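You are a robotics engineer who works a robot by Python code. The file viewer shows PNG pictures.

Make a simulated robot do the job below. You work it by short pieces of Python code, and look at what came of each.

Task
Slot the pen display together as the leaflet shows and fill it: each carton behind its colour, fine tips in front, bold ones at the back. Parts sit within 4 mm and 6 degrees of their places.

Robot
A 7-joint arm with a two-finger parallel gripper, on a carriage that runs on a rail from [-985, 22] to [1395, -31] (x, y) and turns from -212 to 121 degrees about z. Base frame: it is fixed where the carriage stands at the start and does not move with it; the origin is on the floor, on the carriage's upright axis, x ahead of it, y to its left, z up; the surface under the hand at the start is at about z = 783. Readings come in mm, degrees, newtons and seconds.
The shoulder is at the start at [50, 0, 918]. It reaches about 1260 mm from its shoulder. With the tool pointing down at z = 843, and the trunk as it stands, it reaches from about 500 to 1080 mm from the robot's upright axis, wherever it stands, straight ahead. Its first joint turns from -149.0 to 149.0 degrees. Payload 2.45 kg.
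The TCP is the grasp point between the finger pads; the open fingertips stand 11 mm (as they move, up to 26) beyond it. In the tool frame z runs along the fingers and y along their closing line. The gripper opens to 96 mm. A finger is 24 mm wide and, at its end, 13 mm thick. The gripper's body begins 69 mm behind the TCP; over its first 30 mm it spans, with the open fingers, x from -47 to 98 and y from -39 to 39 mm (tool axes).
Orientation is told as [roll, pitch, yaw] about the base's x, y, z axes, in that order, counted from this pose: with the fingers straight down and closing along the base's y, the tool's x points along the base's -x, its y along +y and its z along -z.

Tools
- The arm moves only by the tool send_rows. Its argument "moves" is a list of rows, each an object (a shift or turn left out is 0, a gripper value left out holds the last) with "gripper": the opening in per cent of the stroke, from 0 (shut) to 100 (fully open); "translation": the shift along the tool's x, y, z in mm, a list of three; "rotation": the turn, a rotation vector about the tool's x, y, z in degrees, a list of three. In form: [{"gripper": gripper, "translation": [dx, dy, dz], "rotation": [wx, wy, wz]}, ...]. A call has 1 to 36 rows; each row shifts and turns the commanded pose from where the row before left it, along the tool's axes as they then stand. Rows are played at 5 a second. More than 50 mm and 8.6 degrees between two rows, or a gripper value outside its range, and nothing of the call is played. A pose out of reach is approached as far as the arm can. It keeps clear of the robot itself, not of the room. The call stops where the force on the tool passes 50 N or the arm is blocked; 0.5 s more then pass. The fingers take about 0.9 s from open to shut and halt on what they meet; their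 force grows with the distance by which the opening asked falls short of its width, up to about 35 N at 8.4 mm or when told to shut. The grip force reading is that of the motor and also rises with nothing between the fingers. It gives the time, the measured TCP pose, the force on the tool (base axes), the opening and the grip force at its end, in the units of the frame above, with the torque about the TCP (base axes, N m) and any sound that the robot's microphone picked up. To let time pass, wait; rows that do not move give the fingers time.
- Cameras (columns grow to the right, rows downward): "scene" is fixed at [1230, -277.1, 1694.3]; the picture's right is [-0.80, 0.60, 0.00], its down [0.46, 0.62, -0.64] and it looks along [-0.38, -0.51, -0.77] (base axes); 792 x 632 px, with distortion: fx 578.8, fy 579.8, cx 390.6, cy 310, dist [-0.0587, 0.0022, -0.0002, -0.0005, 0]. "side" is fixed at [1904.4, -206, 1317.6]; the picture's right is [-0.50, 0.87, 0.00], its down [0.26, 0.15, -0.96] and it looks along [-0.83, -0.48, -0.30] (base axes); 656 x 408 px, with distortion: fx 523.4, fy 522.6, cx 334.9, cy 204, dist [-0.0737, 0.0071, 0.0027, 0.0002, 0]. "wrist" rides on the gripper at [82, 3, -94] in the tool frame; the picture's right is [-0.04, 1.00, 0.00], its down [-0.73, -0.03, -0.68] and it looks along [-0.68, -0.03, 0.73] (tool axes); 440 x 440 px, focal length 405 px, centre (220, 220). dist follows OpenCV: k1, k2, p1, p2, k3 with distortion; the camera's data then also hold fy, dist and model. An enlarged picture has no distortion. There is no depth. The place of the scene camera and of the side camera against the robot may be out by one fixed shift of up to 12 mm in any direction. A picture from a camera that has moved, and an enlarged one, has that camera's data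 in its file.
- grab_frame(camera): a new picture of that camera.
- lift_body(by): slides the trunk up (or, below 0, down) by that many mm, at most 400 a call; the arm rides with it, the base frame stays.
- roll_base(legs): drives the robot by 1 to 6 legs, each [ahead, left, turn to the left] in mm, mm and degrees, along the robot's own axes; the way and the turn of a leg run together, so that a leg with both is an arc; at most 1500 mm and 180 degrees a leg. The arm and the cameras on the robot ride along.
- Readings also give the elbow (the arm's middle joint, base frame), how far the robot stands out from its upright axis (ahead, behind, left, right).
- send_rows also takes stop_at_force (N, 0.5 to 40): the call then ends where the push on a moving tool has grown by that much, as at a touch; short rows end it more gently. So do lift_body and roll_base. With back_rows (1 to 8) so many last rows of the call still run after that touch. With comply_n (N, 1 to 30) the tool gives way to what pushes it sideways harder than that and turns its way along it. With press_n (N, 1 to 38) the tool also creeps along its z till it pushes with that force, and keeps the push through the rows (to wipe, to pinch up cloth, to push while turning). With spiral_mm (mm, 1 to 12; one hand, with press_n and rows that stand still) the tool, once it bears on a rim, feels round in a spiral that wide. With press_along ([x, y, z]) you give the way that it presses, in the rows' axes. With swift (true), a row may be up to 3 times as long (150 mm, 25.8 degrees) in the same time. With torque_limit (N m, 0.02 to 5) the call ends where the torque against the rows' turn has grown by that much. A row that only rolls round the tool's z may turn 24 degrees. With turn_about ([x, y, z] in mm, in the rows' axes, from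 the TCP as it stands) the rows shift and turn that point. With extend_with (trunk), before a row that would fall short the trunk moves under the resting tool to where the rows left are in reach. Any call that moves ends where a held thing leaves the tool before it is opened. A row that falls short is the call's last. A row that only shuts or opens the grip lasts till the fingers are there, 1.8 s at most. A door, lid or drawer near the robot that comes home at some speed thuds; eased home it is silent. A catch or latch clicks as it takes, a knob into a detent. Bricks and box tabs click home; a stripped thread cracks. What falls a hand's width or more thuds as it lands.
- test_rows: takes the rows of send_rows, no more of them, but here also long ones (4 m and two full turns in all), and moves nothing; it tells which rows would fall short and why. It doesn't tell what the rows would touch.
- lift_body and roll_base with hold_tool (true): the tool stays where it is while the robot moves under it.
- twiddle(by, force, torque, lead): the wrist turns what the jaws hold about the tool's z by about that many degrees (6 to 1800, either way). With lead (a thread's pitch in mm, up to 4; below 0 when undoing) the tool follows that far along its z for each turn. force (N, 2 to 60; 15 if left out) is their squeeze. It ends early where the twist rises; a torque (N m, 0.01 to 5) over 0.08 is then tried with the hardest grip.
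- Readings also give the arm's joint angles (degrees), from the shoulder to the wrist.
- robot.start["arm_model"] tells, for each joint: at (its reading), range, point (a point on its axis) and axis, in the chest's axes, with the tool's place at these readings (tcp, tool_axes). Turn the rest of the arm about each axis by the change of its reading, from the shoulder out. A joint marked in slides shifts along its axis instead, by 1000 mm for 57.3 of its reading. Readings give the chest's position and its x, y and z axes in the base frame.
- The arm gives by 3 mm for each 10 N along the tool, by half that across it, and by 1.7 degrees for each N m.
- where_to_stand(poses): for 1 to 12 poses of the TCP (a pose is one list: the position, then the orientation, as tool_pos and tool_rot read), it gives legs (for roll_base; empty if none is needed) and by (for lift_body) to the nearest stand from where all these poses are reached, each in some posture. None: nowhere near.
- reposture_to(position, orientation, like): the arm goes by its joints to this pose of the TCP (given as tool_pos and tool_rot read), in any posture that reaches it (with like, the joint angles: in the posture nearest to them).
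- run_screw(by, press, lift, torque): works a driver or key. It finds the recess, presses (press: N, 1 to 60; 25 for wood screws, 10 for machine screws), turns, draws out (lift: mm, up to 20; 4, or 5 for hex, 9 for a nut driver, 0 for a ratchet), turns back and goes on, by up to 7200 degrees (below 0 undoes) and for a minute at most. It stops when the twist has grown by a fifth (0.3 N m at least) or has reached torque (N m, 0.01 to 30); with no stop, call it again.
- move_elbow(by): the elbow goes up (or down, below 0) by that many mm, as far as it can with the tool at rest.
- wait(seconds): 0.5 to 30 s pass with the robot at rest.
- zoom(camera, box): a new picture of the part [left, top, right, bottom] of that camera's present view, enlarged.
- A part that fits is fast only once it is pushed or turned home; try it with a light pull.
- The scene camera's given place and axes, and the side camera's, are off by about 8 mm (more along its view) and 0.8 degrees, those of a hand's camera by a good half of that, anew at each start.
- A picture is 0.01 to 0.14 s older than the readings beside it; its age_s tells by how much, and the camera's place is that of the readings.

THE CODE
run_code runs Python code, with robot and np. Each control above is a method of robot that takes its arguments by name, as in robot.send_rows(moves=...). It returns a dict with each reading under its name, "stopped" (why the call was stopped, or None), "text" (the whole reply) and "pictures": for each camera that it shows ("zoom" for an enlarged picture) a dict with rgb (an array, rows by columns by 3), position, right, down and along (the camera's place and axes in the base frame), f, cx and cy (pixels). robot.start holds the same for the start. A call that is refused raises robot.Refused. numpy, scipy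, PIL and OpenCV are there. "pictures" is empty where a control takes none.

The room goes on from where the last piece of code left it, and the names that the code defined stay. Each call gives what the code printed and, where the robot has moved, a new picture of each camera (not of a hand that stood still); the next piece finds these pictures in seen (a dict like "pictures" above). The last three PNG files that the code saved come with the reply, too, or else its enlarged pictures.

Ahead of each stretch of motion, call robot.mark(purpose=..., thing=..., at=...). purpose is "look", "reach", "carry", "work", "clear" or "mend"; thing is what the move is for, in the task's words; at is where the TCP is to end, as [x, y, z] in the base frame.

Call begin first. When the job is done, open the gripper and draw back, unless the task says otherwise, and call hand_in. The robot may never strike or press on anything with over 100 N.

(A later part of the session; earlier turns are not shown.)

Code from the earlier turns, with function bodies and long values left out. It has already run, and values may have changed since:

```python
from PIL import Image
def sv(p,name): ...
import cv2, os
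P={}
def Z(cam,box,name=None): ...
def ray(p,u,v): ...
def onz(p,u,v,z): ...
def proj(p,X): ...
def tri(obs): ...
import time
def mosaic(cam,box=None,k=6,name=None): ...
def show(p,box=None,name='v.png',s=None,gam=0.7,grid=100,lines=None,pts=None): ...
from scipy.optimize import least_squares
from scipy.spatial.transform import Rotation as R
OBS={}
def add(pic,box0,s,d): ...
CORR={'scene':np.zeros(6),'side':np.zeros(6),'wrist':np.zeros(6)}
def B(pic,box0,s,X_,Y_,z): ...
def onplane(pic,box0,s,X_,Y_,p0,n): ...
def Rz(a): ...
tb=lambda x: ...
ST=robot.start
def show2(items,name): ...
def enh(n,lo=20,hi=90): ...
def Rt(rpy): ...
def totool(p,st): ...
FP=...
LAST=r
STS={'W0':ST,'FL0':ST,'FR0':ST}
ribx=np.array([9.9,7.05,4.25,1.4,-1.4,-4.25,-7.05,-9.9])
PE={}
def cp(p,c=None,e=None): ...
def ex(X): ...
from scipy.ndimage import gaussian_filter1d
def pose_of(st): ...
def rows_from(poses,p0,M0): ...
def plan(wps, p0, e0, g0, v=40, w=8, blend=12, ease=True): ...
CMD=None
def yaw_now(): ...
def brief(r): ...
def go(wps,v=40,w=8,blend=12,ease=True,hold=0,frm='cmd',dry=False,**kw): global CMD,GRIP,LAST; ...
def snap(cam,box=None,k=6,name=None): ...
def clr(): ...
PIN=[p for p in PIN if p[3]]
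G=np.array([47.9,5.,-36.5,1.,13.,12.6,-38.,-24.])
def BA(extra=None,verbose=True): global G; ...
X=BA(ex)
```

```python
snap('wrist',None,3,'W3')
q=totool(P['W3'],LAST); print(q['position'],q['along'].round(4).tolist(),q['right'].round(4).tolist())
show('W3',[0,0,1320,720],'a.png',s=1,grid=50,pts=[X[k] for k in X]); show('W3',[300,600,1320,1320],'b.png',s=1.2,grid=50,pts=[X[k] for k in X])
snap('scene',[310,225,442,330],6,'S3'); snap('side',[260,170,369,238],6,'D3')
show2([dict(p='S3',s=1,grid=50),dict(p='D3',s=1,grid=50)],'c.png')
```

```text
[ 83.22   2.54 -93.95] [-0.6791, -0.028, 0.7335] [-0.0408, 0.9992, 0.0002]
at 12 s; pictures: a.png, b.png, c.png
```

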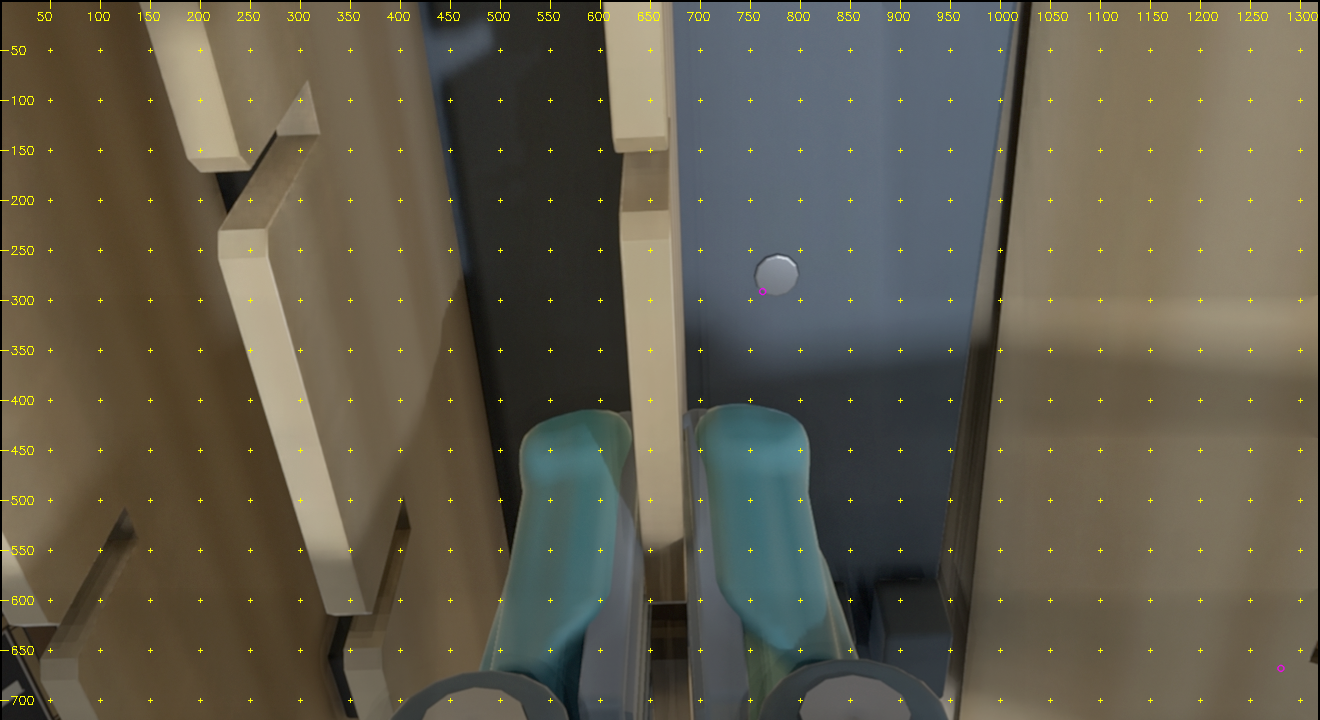

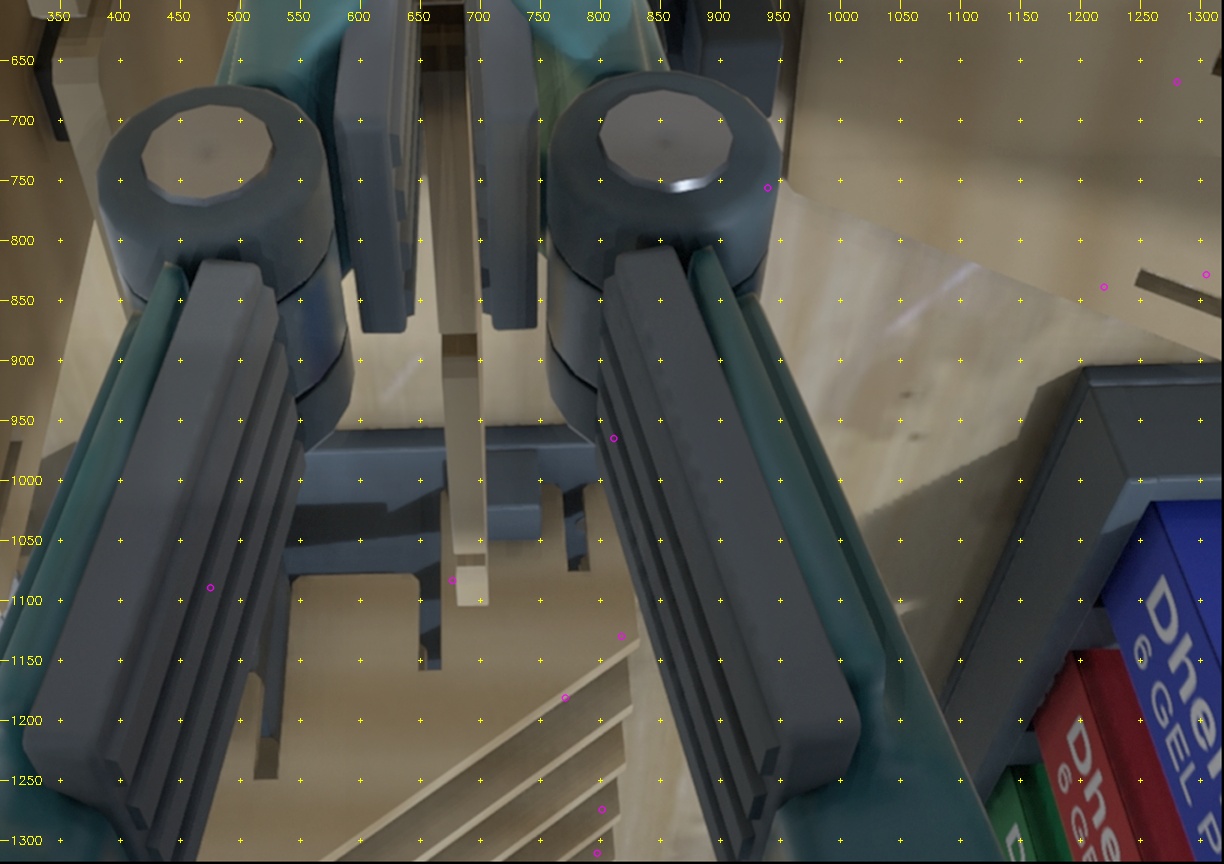

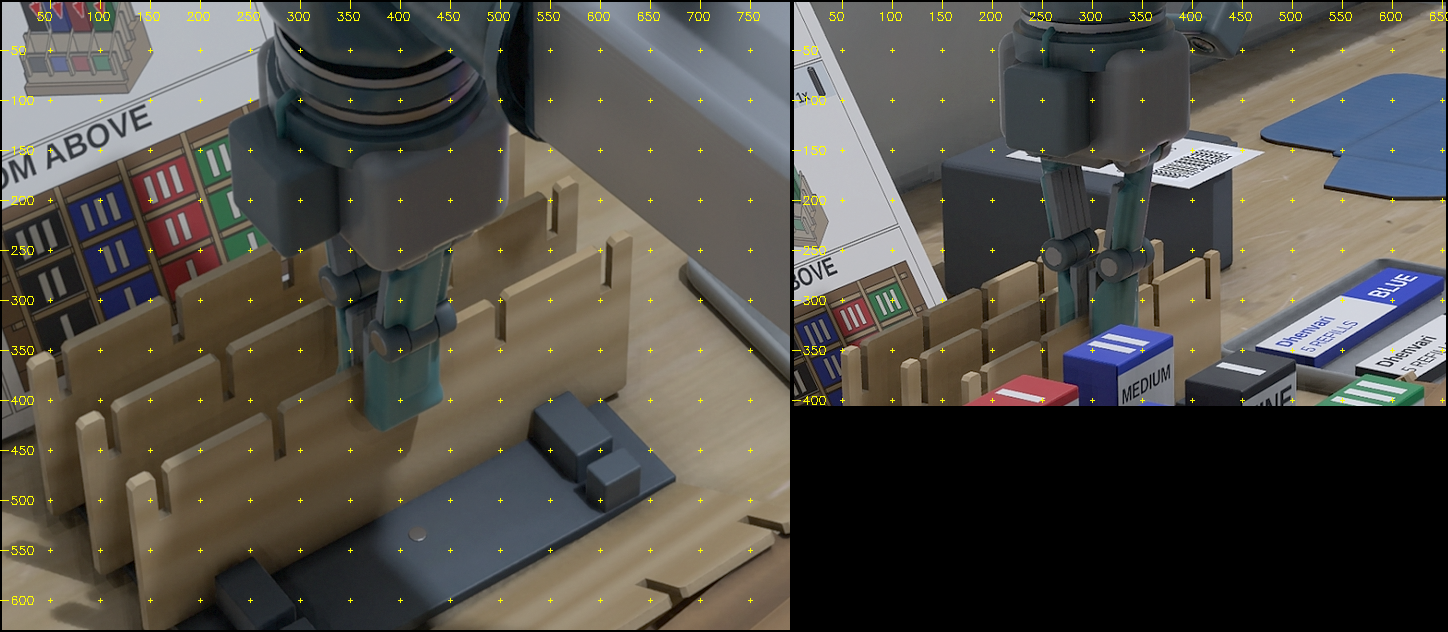

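```python
from scipy.ndimage import map_coordinates
add('W3',(0,0),1,dict(screw1=(776,274)))
add('W3',(300,600),1.2,dict(d4_fr=(638,644),d1_fr=(622,816),f_n0=(1135,285)))
def Tm(pose): # x,y,z,roll,pitch,yaw
    return np.array(pose[:3],float),R.from_euler('xyz',pose[3:6],degrees=True).as_matrix()
def obj(pose,edges,boxes,name=''):
    t,M=Tm(pose); E=np.array(edges,float).reshape(-1,2,3)@M.T+t
    return dict(E=E,boxes=[(t,M,np.array(a,float),np.array(b,float)) for a,b in boxes],name=name)
def prism(prof,ax,a,b,cross=True):
    # closed profile, extruded along axis ax from a to b
    def p3(q,w): return {0:[w,q[0],q[1]],1:[q[0],w,q[1]]}[ax]
    E=[]
    for i,q in enumerate(prof):
        n=prof[(i+1)%len(prof)]
        E+=[[p3(q,a),p3(n,a)],[p3(q,b),p3(n,b)]]
        if cross: E.append([p3(q,a),p3(q,b)])
    return E
D=dict(bL=209.4,bD=112.6,h3=78.8,hs=19.75,v3=38.7,pv=30.2,sw=4.6,sL=198.6,s4=10.8,
       pL=197.4,pH=77.3,pt=4.0,np_=44.0,nw=4.6,nd=21.,ch=1.6,
       dL=112.,dH=108.,dF=34.5,dS=20.,cw=38.,cd=24.5,cH=148.)
def base_obj(pose,d):
    L=d['bL']/2; h=[d['h3']-d['hs']*i for i in range(4)]; v=[-(d['v3']+d['pv']*i) for i in range(3)]+[-d['bD']]
    prof=[(0,0),(0,h[0]),(v[0],h[0]),(v[0],h[1]),(v[1],h[1]),(v[1],h[2]),(v[2],h[2]),(v[2],h[3]),(v[3],h[3]),(v[3],0)]
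    E=[]
    for i,q in enumerate(prof):
        n=prof[(i+1)%10]; E+=[[[-L,*q],[-L,*n]],[[L,*q],[L,*n]]]
        if i not in (3,5,7): E.append([[-L,*q],[L,*q]])
    s=d['sL']/2
    for i in range(4):
        c=-(d['s4']+d['pv']*i); a,b=c-d['sw']/2,c+d['sw']/2
        E+=[[[-s,a,h[i]],[s,a,h[i]]],[[-s,a,h[i]],[-s,b,h[i]]],[[s,a,h[i]],[s,b,h[i]]]]
        if i==0: E.append([[-s,b,h[i]],[s,b,h[i]]])
    return obj(pose,E,[([-L,v[i],0],[L,0,h[i]]) for i in range(4)],'base')
def panel_obj(pose,d,name='panel'): # origin: middle of bottom edge
    L,H,t,c,w=d['pL']/2,d['pH'],d['pt']/2,d['ch'],d['nw']/2
    prof=[(-L+c,0),(-L,c),(-L,H-c),(-L+c,H)]; xs=[-L]
    for i in range(-2,3):
        x=i*d['np_']; prof+=[(x-w-c,H),(x-w,H-c),(x-w,H-d['nd']),(x+w,H-d['nd']),(x+w,H-c),(x+w+c,H)]; xs+=[x-w,x+w]
    prof+=[(L-c,H),(L,H-c),(L,c),(L-c,0)]; xs.append(L)
    E=prism(prof,1,-t,t)
    bx=[([-L,-t,c],[L,t,H-d['nd']]),([-L+c,-t,0],[L-c,t,H-d['nd']])]
    for i in range(6): bx+=[([xs[2*i],-t,c],[xs[2*i+1],t,H-c]),([xs[2*i]+c,-t,c],[xs[2*i+1]-c,t,H])]
    return obj(pose,E,bx,name)
def hand_obj(st):
    g=st['finger_gap']/2; t,M=pose_of(st)
    bx=[([-49,-41,-400],[62,41,-66]),([-14,g-.3,-36],[14,g+15,28]),([-14,-g-15,-36],[14,-g+.3,28]),([-16,g+1,-75],[16,g+27,-12]),([-16,-g-27,-75],[16,-g-1,-12])]
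    return dict(E=np.zeros((0,2,3)),boxes=[(t,M,np.array(a,float),np.array(b,float)) for a,b in bx],name='hand')
def occluded(o,Xs,objs,eps=0.12):
    occ=np.zeros(len(Xs),bool)
    for ob in objs:
        for t,M,a,b in ob['boxes']:
            O=(o-t)@M; Dv=(Xs-o)@M; Dv[np.abs(Dv)<1e-9]=1e-9
            t1=(a+eps-O)/Dv; t2=(b-eps-O)/Dv
            tn=np.minimum(t1,t2).max(1); tf=np.maximum(t1,t2).min(1)
            occ|=(tn<tf)&(tn<1)&(tf>0)
    return occ
def samples(q,objs,occ,step):
    E=np.concatenate([o['E'] for o in objs]); idx=[];ts=[]
    a=proj(q,E[:,0]);b=proj(q,E[:,1]); ln=np.minimum(np.linalg.norm(a-b,axis=1),4000)
    fr=((E-q['position'])@q['along']).min(1)>15
    for i,l in enumerate(ln):
        if l<8 or not fr[i]: continue
        n=max(1,int(l/step)); idx+=[i]*n; ts+=list((np.arange(n)+.5)/n)
    idx=np.array(idx);ts=np.array(ts); Xs=E[idx,0]+(E[idx,1]-E[idx,0])*ts[:,None]
    uv=proj(q,Xs); H,W=q['rgb'].shape[:2]
    ok=(uv[:,0]>12)&(uv[:,0]<W-12)&(uv[:,1]>12)&(uv[:,1]<H-12)&~occluded(q['position'],Xs,objs+occ)
    tg=(b-a)[idx]; tg/=np.linalg.norm(tg,axis=1)[:,None]
    return idx[ok],ts[ok],uv[ok],tg[ok]
FI={}
def fimg(n):
    if n not in FI: FI[n]=cv2.GaussianBlur(np.log(P[n]['rgb'].astype(np.float32)+12),(0,0),0.9)
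    return FI[n]
def search(n,uv,tg,rng):
    im=fimg(n); nr=np.c_[-tg[:,1],tg[:,0]]; s=np.arange(-rng-1,rng+1.01,0.5); w=np.arange(-3,3.1,1.5)
    C=uv[:,None,None,:]+s[None,:,None,None]*nr[:,None,None,:]+w[None,None,:,None]*tg[:,None,None,:]
    pr=np.stack([map_coordinates(im[...,c],[C[...,1],C[...,0]],order=1,mode='nearest').mean(2) for c in range(3)],-1)
    g=np.linalg.norm(pr[:,2:]-pr[:,:-2],axis=2); s=s[1:-1]
    pk=np.zeros_like(g,bool); pk[:,1:-1]=(g[:,1:-1]>=g[:,:-2])&(g[:,1:-1]>g[:,2:])
    sc=np.where(pk,np.sqrt(g)*np.exp(-.5*(s/rng/.8)**2),0); k=sc.argmax(1).clip(1,len(s)-2); i=np.arange(len(k))
    a,b,c=g[i,k-1],g[i,k],g[i,k+1]; off=s[k]+.5*np.clip(.5*(a-c)/np.minimum(a-2*b+c,-1e-9),-.5,.5)
    return uv+off[:,None]*nr,nr,np.where(sc[i,k]>0,np.clip((b-.012)/.04,0,1),0)
def fit(build,x0,sig,pics,rngs=(6,4,3,2.5),occ=None,free={},step=10,verbose=True):
    # build(x,pic)->objs ; free: pic->sigma6 for pose error ; rngs in scene pixels (x3 for wrist)
    x0=np.array(x0,float); sig=np.array(sig,float); nx=len(x0); fr=list(free)
    z=np.r_[x0,np.concatenate([PE.get(n,np.zeros(6)) for n in fr]) if fr else []]
    def cam(n,z): return cp(n,None,z[nx+6*fr.index(n):nx+6*fr.index(n)+6]) if n in fr else cp(n)
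    for it,rg in enumerate(rngs):
        M={}
        for n in pics:
            q=cam(n,z); ob=build(z[:nx],n); oc=(occ(n) if occ else [])
            idx,ts,uv,tg=samples(q,ob,oc,step); k=(1+(rg-2.5)*.5 if P[n]['cam']=='wrist' and n not in('W0','W1') else 1)
            tp,nr,w=search(n,uv,tg,rg*k); m=w>0; M[n]=(idx[m],ts[m],tp[m],nr[m],w[m],k)
        def f(z,split=False):
            r=[(z[:nx]-x0)/sig*2]+[z[nx+6*i:nx+6*i+6]/np.array(free[n])*2 for i,n in enumerate(fr)]; o={}
            for n in pics:
                idx,ts,tp,nr,w,k=M[n]; E=np.concatenate([o_['E'] for o_ in build(z[:nx],n)])
                e=((proj(cam(n,z),E[idx,0]+(E[idx,1]-E[idx,0])*ts[:,None])-tp)*nr).sum(1); o[n]=e
                e=e/k; sc=max(.7,rg/4); r.append(np.sign(e)*sc*np.sqrt(np.log1p((e/sc)**2))*np.sqrt(w))
            return o if split else np.concatenate(r)
        z=least_squares(f,z,x_scale=1.0,max_nfev=12,diff_step=None).x
    for i,n in enumerate(fr): PE[n]=z[nx+6*i:nx+6*i+6]
    if verbose: print({n:(len(e),round(float(np.median(np.abs(e))),2)) for n,e in f(z,True).items()},{n:PE[n].round(2).tolist() for n in fr})
    return z[:nx]
def over(n,objs,occ=[],box=None,name='v.png',s=None,gam=.7):
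    q=cp(n); idx,ts,uv,tg=samples(q,objs,occ,6); H,W=q['rgb'].shape[:2]
    if box is None: box=[max(0,uv[:,0].min()-30),max(0,uv[:,1].min()-30),min(W,uv[:,0].max()+30),min(H,uv[:,1].max()+30)]
    box=[int(b) for b in box]
    if s is None: s=min(1200/(box[2]-box[0]),1050/(box[3]-box[1]))
    show(q,box,name,s,gam,grid=100); o=np.array(Image.open(name))
    for a in (uv-box[:2])*s: cv2.circle(o,(int(a[0]*16),int(a[1]*16)),14,(0,255,255),-1,cv2.LINE_AA,4)
    Image.fromarray(o).save(name)
BP=np.array([801.9,-692.8,783.85,0,0,8.39])
PP=[np.array([805.0,-912.85,790.2,0,0,-1.4]),np.array([804.2,-944.6,790.2,0,0,-1.4]),np.array([803.5,-976.0,790.2,0,0,-1.4])]
FPp=np.array([817.6,-861.5,785.5,-54,0,1.55])
dk=['bL','bD','h3','hs','v3','pv','sw','sL','s4','pL','pH','pt','np_','nw','nd','ch']
def bld(x,n):
    d=dict(D); d.update(zip(dk,x[30:]))
    o=[base_obj(x[:6],d),panel_obj(x[6:12],d)]+[panel_obj(x[12+6*i:18+6*i],d) for i in range(3)]
    return o
x0=np.r_[BP,FPp,PP[0],PP[1],PP[2],[D[k] for k in dk]]
over('S0',bld(x0,0),name='a.png'); over('W0',bld(x0,0),name='b.png'); over('W2',bld(x0,0),[hand_obj(STS['W2'])],name='c.png')
```

```text
at 12 s; pictures: a.png, b.png, c.png
```

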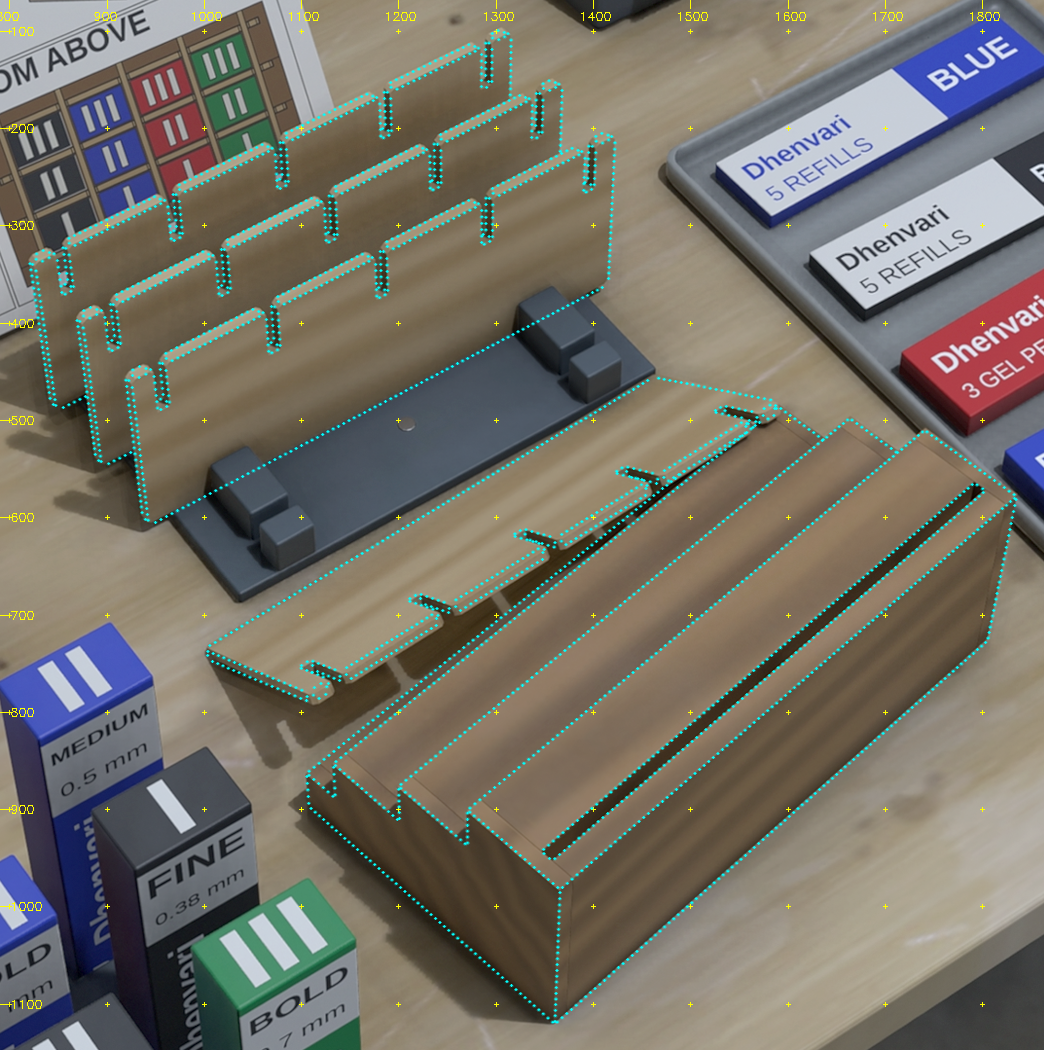

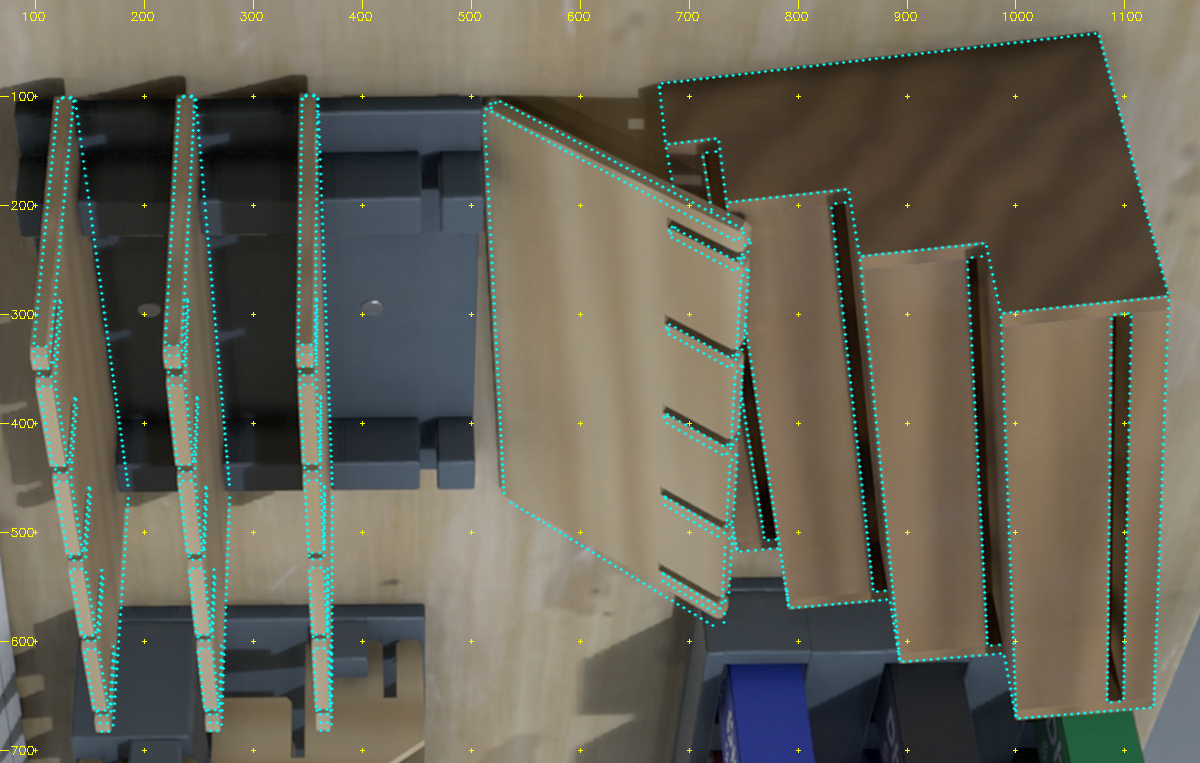

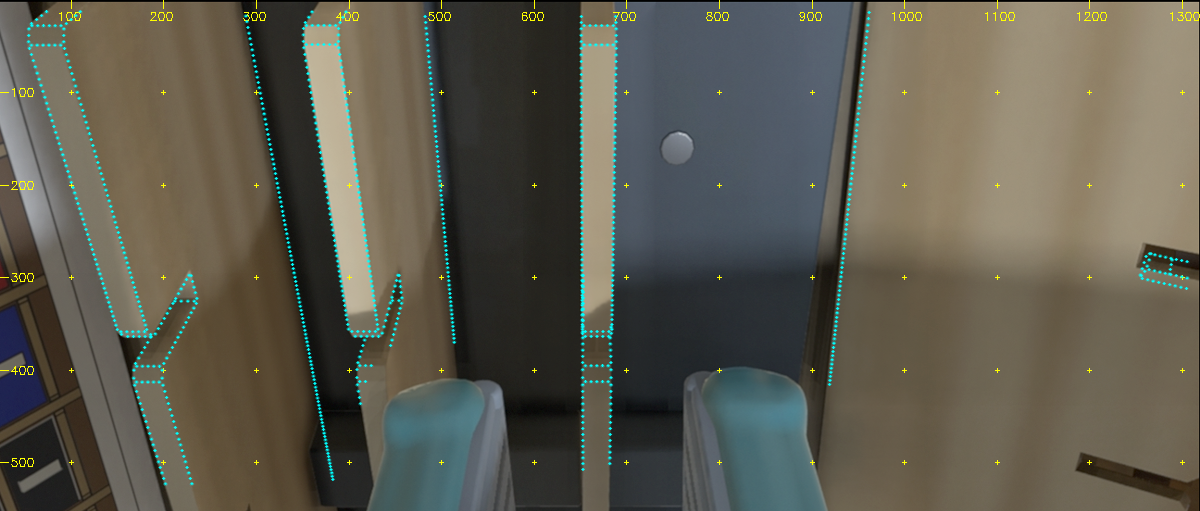

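```python
x0[6:12]=[816.4,-862.3,785.5,-55.2,0,1.55]
sig=np.r_[[2,2,1,.05,.05,1],[3,3,2,3,1,1],np.tile([2,2,1,1,.05,1],3),[1,1,1,.5,1,.5,.5,1,1,2,2,.3,.5,.5,2,.7]]
hocc=lambda n:[hand_obj(STS[n])] if n in STS and n not in('W0',) else []
t=time.time()
x=fit(bld,x0,sig,['S0','W0','W2'],rngs=(5,4,3,2.5),occ=hocc,free={'W0':[5,5,5,.3,.3,.3],'W2':[.6,.6,.6,.15,.15,.15]})
print(time.time()-t); print(x[:30].reshape(-1,6)); print(dict(zip(dk,x[30:].round(2))))
over('S0',bld(x,0),name='a.png'); over('W0',bld(x,0),name='b.png'); over('W2',bld(x,0),[hand_obj(STS['W2'])],name='c.png')
```

```text
{'S0': (1513, 0.22), 'W0': (1454, 0.36), 'W2': (592, 0.19)} {'W0': [0.94, 3.95, 5.7, -0.22, -0.06, -0.06], 'W2': [-0.3, 0.21, -0.54, -0.1, 0.02, -0.14]}
22.50989580154419
[[ 801.64 -693.24  783.88   -0.06    0.01    8.46]
 [ 816.24 -862.45  785.2   -55.68    0.13    1.62]
 [ 804.84 -913.77  790.2    -0.42   -0.     -1.29]
 [ 804.14 -945.16  790.31   -0.2    -0.01   -1.28]
 [ 803.41 -976.86  790.41   -0.25   -0.01   -1.31]]
{'bL': np.float64(210.76), 'bD': np.float64(112.41), 'h3': np.float64(78.51), 'hs': np.float64(19.68), 'v3': np.float64(38.66), 'pv': np.float64(30.3), 'sw': np.float64(4.31), 'sL': np.float64(198.44), 's4': np.float64(10.72), 'pL': np.float64(197.84), 'pH': np.float64(77.22), 'pt': np.float64(4.04), 'np_': np.float64(44.02), 'nw': np.float64(4.51), 'nd': np.float64(21.78), 'ch': np.float64(1.58)}
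at 12 s; pictures: a.png, b.png, c.png
```

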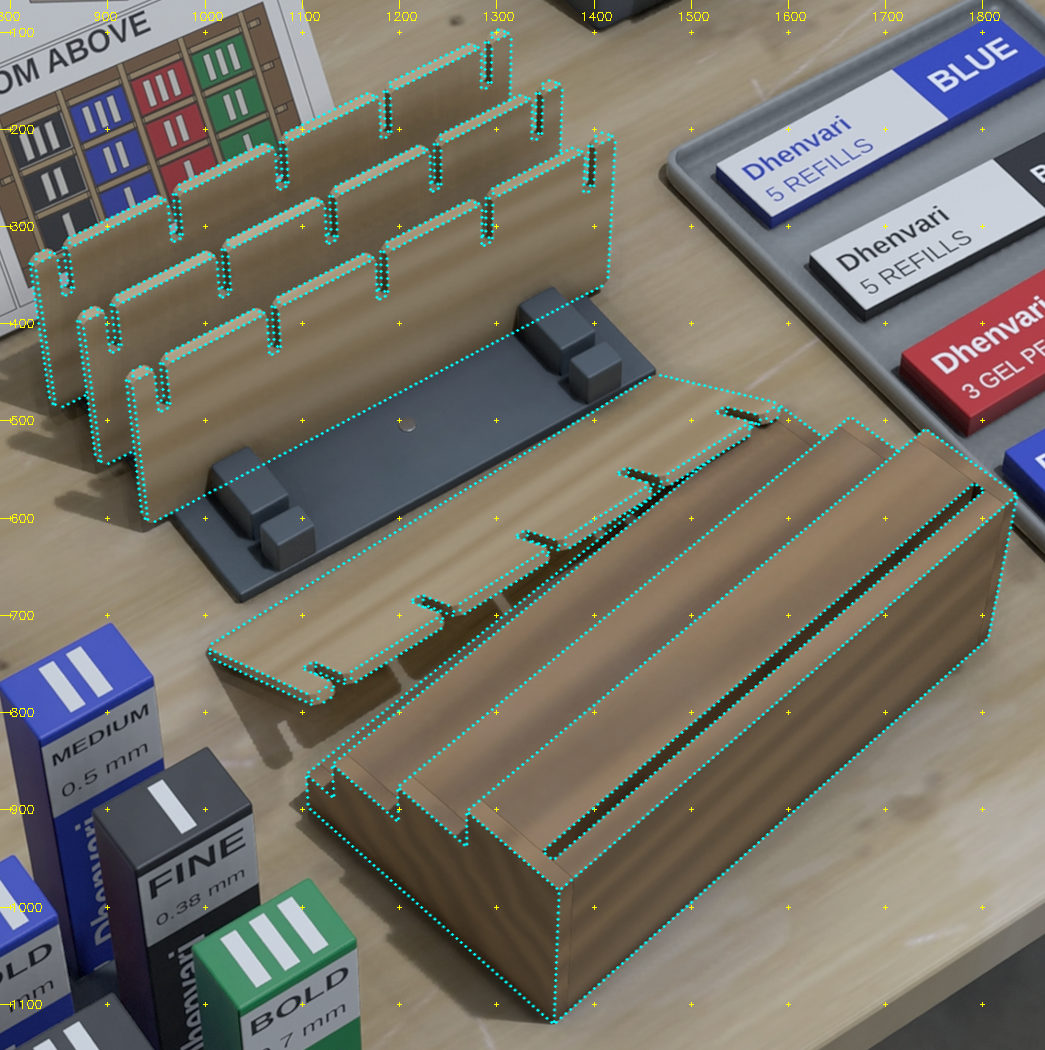

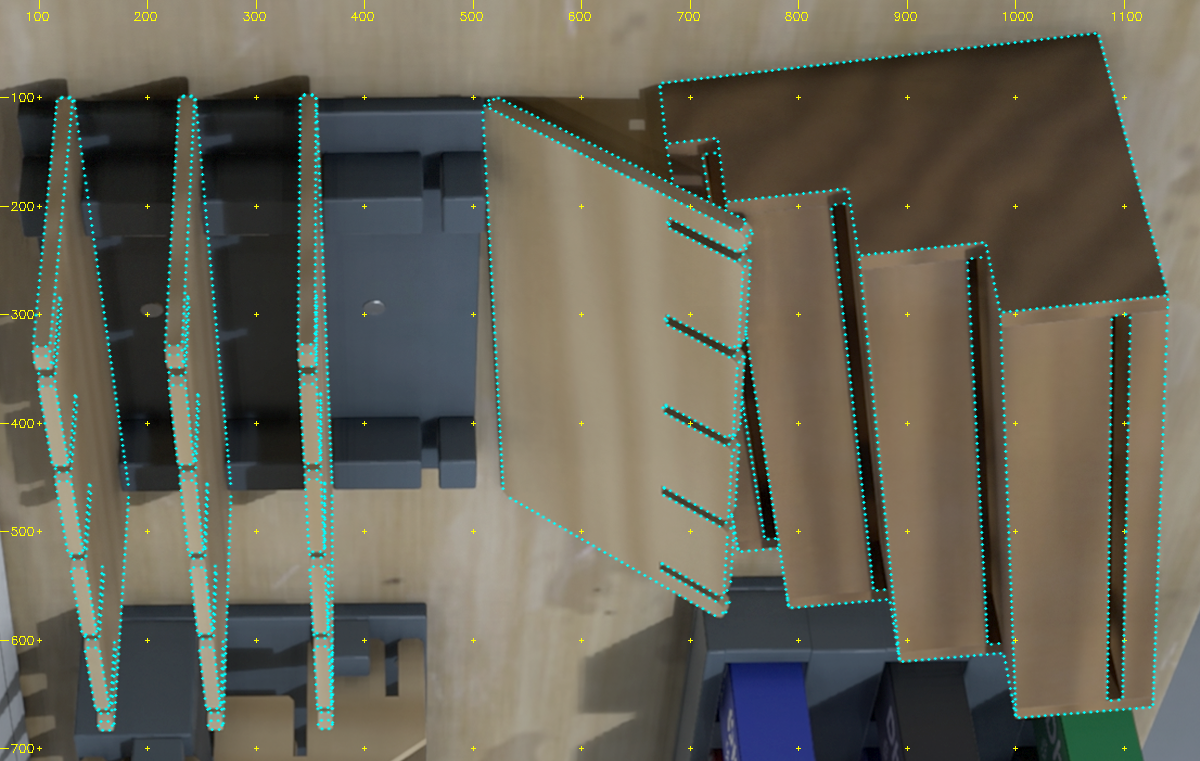

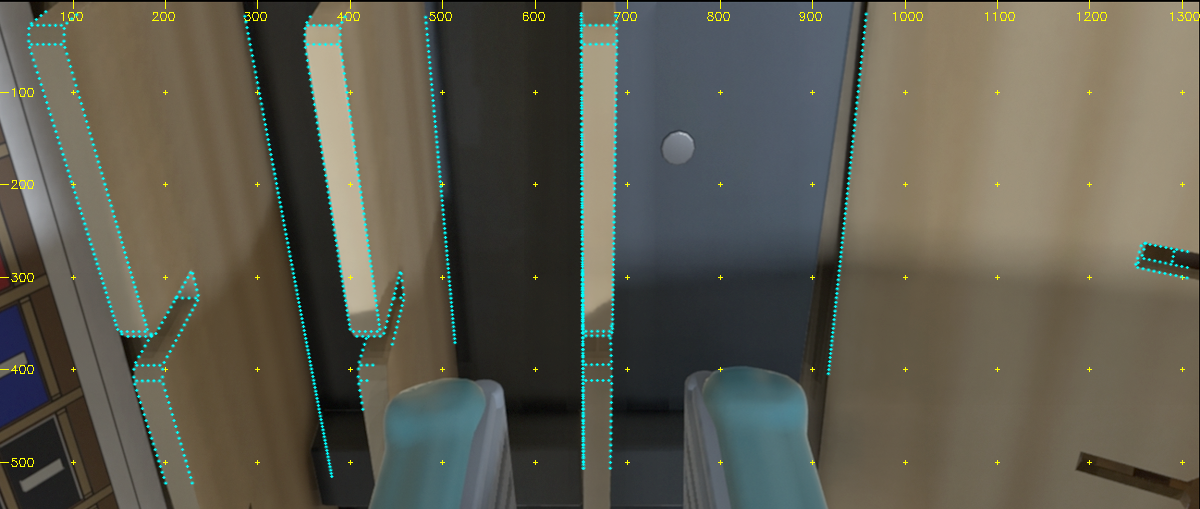

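```python
D.update(zip(dk,x[30:])); BP=x[:6].copy(); BP[3:5]=0; FPp=x[6:12].copy(); PP=[x[12+6*i:18+6*i].copy() for i in range(3)]
def hand_obj(st):
    g=st['finger_gap']/2; t,M=pose_of(st)
    bx=[([-49,-41,-400],[30,41,-66]),([-14,g+.2,-36],[14,g+15,28]),([-14,-g-15,-36],[14,-g-.2,28]),([-16,g+3,-75],[16,g+27,-12]),([-16,-g-27,-75],[16,-g-3,-12])]
    return dict(E=np.zeros((0,2,3)),boxes=[(t,M,np.array(a,float),np.array(b,float)) for a,b in bx],name='hand')
def bw(u,v,z): return BP[:3]+Rz(BP[5])@[u,v,z]
def slot(i): return -(D['s4']+D['pv']*(4-i)), D['h3']-D['hs']*(4-i)   # v, tread height ; i=1 front .. 4 back
v,h=slot(2); T=bw(0,v-3,h+5+77.1); print(T)
robot.mark(purpose='carry',thing='first plain panel',at=bw(0,v,h-17+77.1).round(1).tolist())
c=CMD[:3]
go([([c[0],c[1],c[2]+28],-1.4,0),([c[0],c[1]+15,c[2]+62],-1.0,0),([T[0],T[1]-12,c[2]+64],BP[5],0),([T[0],T[1]-3,T[2]+12],BP[5],0),(T,BP[5],0)],v=28,blend=7,hold=1);
```

```text
[ 812.58 -766.74  905.13]
{'clock': 14.7, 'tool_pos': [811.4, -766.1, 903.4], 'tool_rot': [0.0, 0.3, 8.5], 'force': [0.1, 0.0, -0.6], 'wrist_torque': [0.0, 0.04, -0.03], 'finger_gap': 3.9, 'finger_force': 32.9, 'joint angles': [85.5, 90.3, 8.9, 7.9, -0.3, -90.3, -93.8], 'stopped': None}
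err [-1.18  0.64 -1.73]
at 15 s; pictures: scene, wrist, side
```

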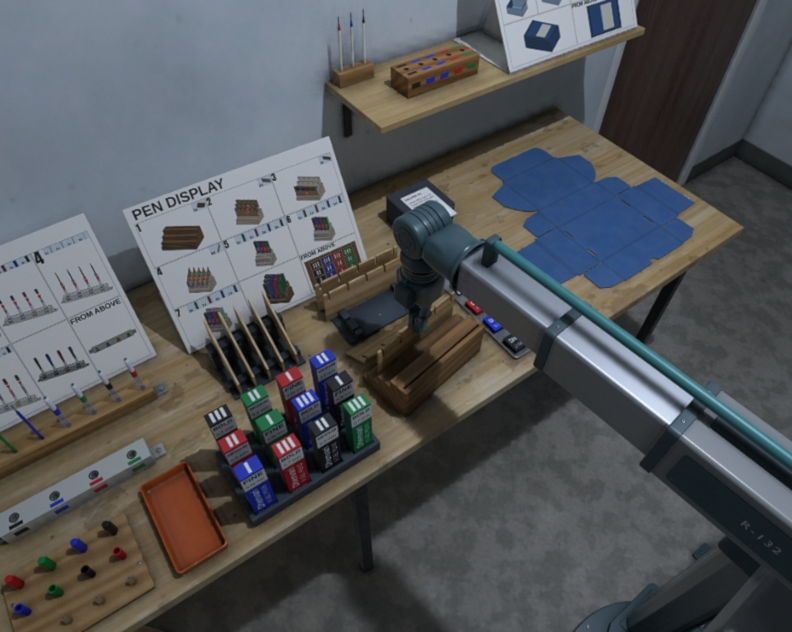

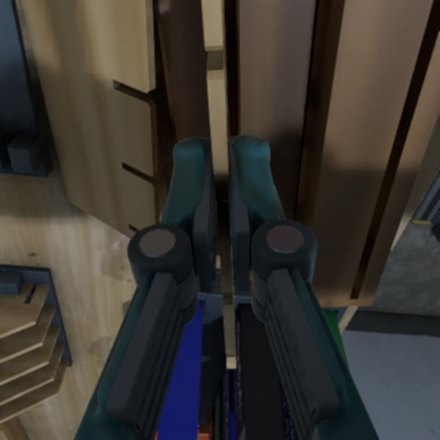

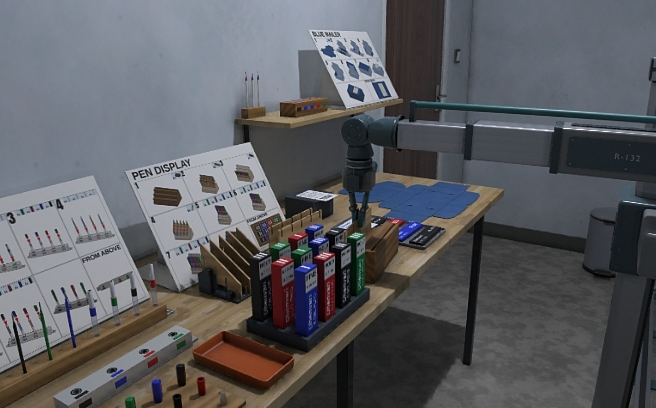

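```python
snap('wrist',None,3,'W4'); snap('scene',[340,280,500,420],6,'S4'); snap('side',[330,195,439,290],6,'D4')
HP=np.r_[bw(0,v-3,h+5)+[-0.5,0.5,-1.5],0,0,BP[5]]
def bld2(x,n): return [base_obj(x[:6],D),panel_obj(x[6:12],D),panel_obj(FPp,D)]
x0=np.r_[BP,HP]
over('S4',bld2(x0,0),[hand_obj(LAST)],name='a.png'); over('W4',bld2(x0,0),[hand_obj(LAST)],name='b.png',box=[0,0,1320,1320])
```

```text
at 15 s; pictures: a.png, b.png
```

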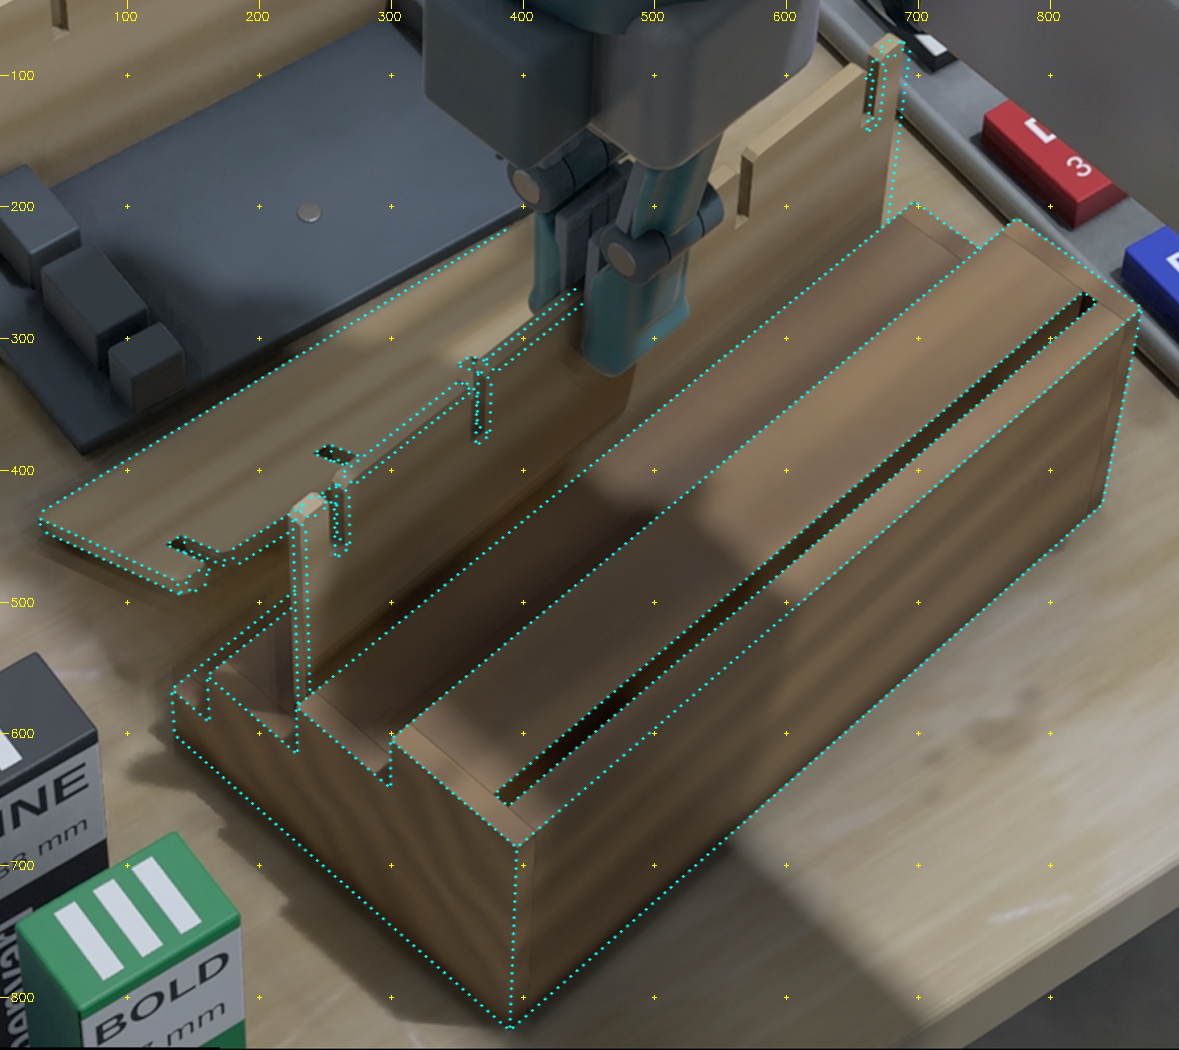

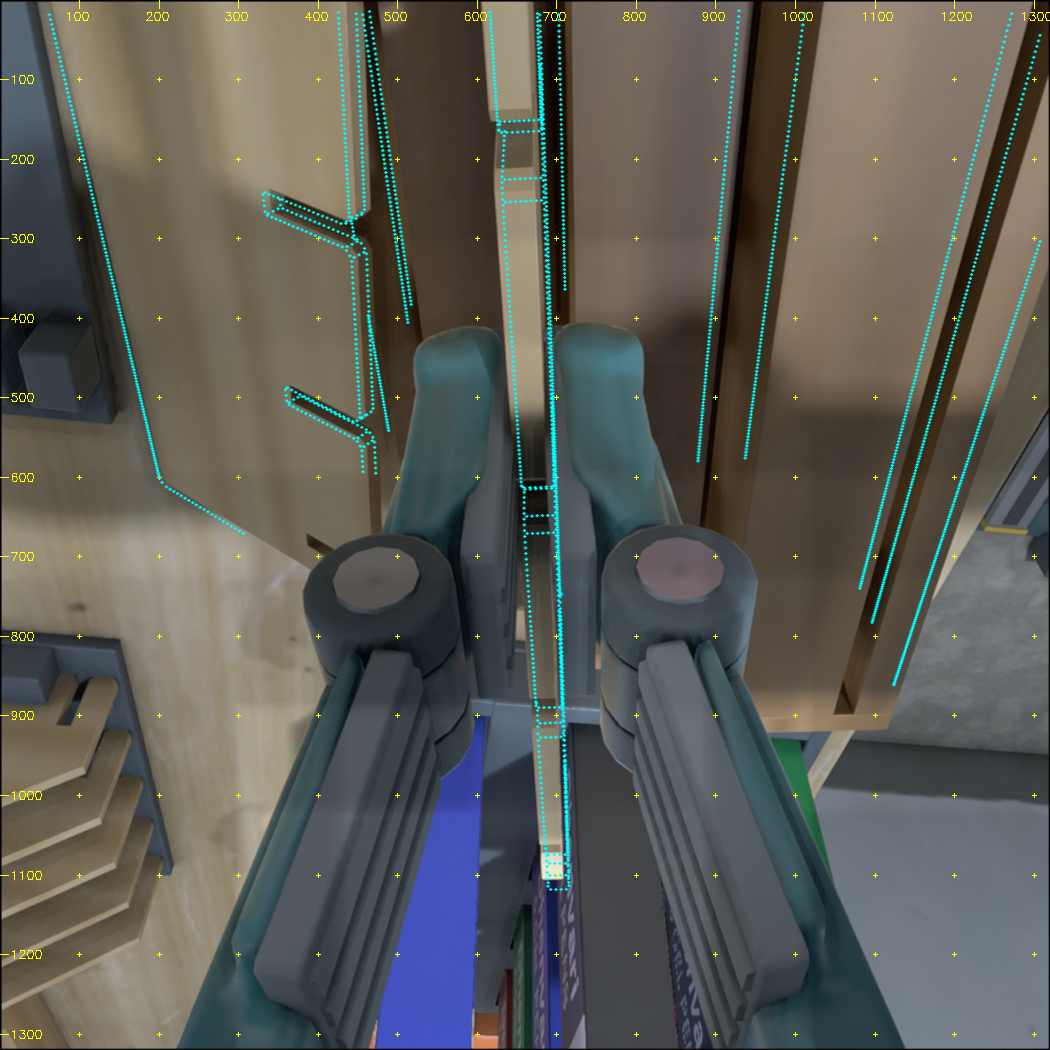

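```python
def profiles(n,uv,tg,rng):
    im=fimg(n); nr=np.c_[-tg[:,1],tg[:,0]]; s=np.arange(-rng-1,rng+1.01,1.); w=np.arange(-3,3.1,1.5)
    C=uv[:,None,None,:]+s[None,:,None,None]*nr[:,None,None,:]+w[None,None,:,None]*tg[:,None,None,:]
    pr=np.stack([map_coordinates(im[...,c],[C[...,1],C[...,0]],order=1,mode='nearest').mean(2) for c in range(3)],-1)
    g=np.linalg.norm(pr[:,2:]-pr[:,:-2],axis=2); g=np.tanh(np.maximum(g-.02,0)/.15)
    return g,nr
def coarse(build,x0,sig,pics,occ=None,free={},step=14,seed=0):
    x0=np.array(x0,float); nx=len(x0); fr=list(free); rs=np.random.RandomState(seed)
    z0=np.r_[x0,np.zeros(6*len(fr))]; sg=np.r_[sig,np.concatenate([free[n] for n in fr]) if fr else []]
    def cam(n,z): return cp(n,None,z[nx+6*fr.index(n):nx+6*fr.index(n)+6]) if n in fr else cp(n)
    Gs=[];Js=[];RG=45
    for n in pics:
        idx,ts,uv,tg=samples(cam(n,z0),build(x0,n),occ(n) if occ else [],step); g,nr=profiles(n,uv,tg,RG); J=[]
        for j in range(len(z0)):
            z=z0.copy(); z[j]+=sg[j]*.1; E=np.concatenate([o['E'] for o in build(z[:nx],n)])
            J.append(((proj(cam(n,z),E[idx,0]+(E[idx,1]-E[idx,0])*ts[:,None])-uv)*nr).sum(1)*10)
        Gs.append(g);Js.append(np.array(J).T)
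    g=np.concatenate(Gs).astype(np.float32);J=np.concatenate(Js).astype(np.float32); ii=np.arange(len(g))[None,:]; best=None
    for rep in range(3):
        mu=np.zeros(len(z0)); C=np.eye(len(z0))*1.5
        for it,bl in enumerate(np.geomspace(4,.7,26)):
            gb=gaussian_filter1d(g,bl,axis=1)-.7*gaussian_filter1d(g,bl*3,axis=1); gb=gb*np.sqrt(bl)
            S=rs.multivariate_normal(mu,C,1500).astype(np.float32); k=np.clip(np.rint(S@J.T).astype(int)+RG,0,2*RG)
            sc=gb[ii,k].sum(1)-1.0*(S**2).sum(1); el=S[np.argsort(-sc)[:120]]
            C=.6*np.cov((el-mu).T,bias=True)+.6*np.outer(el.mean(0)-mu,el.mean(0)-mu)+.4*C; mu=el.mean(0)
        if best is None or sc.max()>best[0]: best=(sc.max(),S[sc.argmax()])
    z=z0+best[1]*sg
    for i,n in enumerate(fr): PE[n]=z[nx+6*i:nx+6*i+6]
    return z[:nx]
def fit(build,x0,sig,pics,rngs=(4,3,2.5),occ=None,free={},step=10,verbose=True,co=True,xs=None):
    x0=np.array(x0,float); sig=np.array(sig,float); nx=len(x0); fr=list(free)
    if xs is None: xs=coarse(build,x0,sig,pics,occ,free) if co else x0
    z=np.r_[xs,np.concatenate([PE.get(n,np.zeros(6)) for n in fr]) if fr else []]
    def cam(n,z): return cp(n,None,z[nx+6*fr.index(n):nx+6*fr.index(n)+6]) if n in fr else cp(n)
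    for it,rg in enumerate(rngs):
        M={}
        for n in pics:
            q=cam(n,z); ob=build(z[:nx],n); oc=(occ(n) if occ else [])
            idx,ts,uv,tg=samples(q,ob,oc,step)
            tp,nr,w=search(n,uv,tg,rg); m=w>0; M[n]=(idx[m],ts[m],tp[m],nr[m],w[m])
        def f(z,split=False):
            r=[(z[:nx]-x0)/sig]+[z[nx+6*i:nx+6*i+6]/np.array(free[n]) for i,n in enumerate(fr)]; o={}
            for n in pics:
                idx,ts,tp,nr,w=M[n]; E=np.concatenate([o_['E'] for o_ in build(z[:nx],n)])
                e=((proj(cam(n,z),E[idx,0]+(E[idx,1]-E[idx,0])*ts[:,None])-tp)*nr).sum(1); o[n]=e
                sc=max(.7,rg/4); r.append(np.sign(e)*sc*np.sqrt(np.log1p((e/sc)**2))*np.sqrt(w))
            return o if split else np.concatenate(r)
        z=least_squares(f,z,max_nfev=10).x
    for i,n in enumerate(fr): PE[n]=z[nx+6*i:nx+6*i+6]
    if verbose: print({n:(len(e),round(float(np.median(np.abs(e))),2)) for n,e in f(z,True).items()},{n:PE[n].round(2).tolist() for n in fr})
    return z[:nx]
def rel(pose,B_=None):
    B_=BP if B_ is None else B_
    t,M=Tm(pose); return np.r_[(t-B_[:3])@Rz(B_[5]),R.from_matrix(Rz(B_[5]).T@M).as_euler('xyz',degrees=True)]
WS=[.9,.9,.9,.2,.2,.2]
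t=time.time()
x=fit(bld2,x0,[.3,.3,.1,.02,.02,.1,1,1,1,.3,.3,.3],['S4','W4'],occ=hocc,free={'W4':WS}); print(time.time()-t)
print(x.reshape(-1,6),rel(x[6:],x[:6]),slot(2))
over('S4',bld2(x,0),[hand_obj(LAST)],name='a.png'); over('W4',bld2(x,0),[hand_obj(LAST)],name='b.png',box=[0,0,1320,1320])
```

```text
{'S4': (735, 0.25), 'W4': (1356, 0.44)} {'W4': [-1.52, -1.23, 1.07, -0.35, 0.08, -0.16]}
7.016057014465332
[[ 801.81 -693.16  784.1    -0.06   -0.      8.46]
 [ 811.37 -769.77  824.95   -0.81    0.32    8.47]] [ -1.82 -77.18  40.84  -0.81   0.32   0.01] (np.float64(-71.31300672469341), np.float64(39.143437232215426))
at 15 s; pictures: a.png, b.png
```

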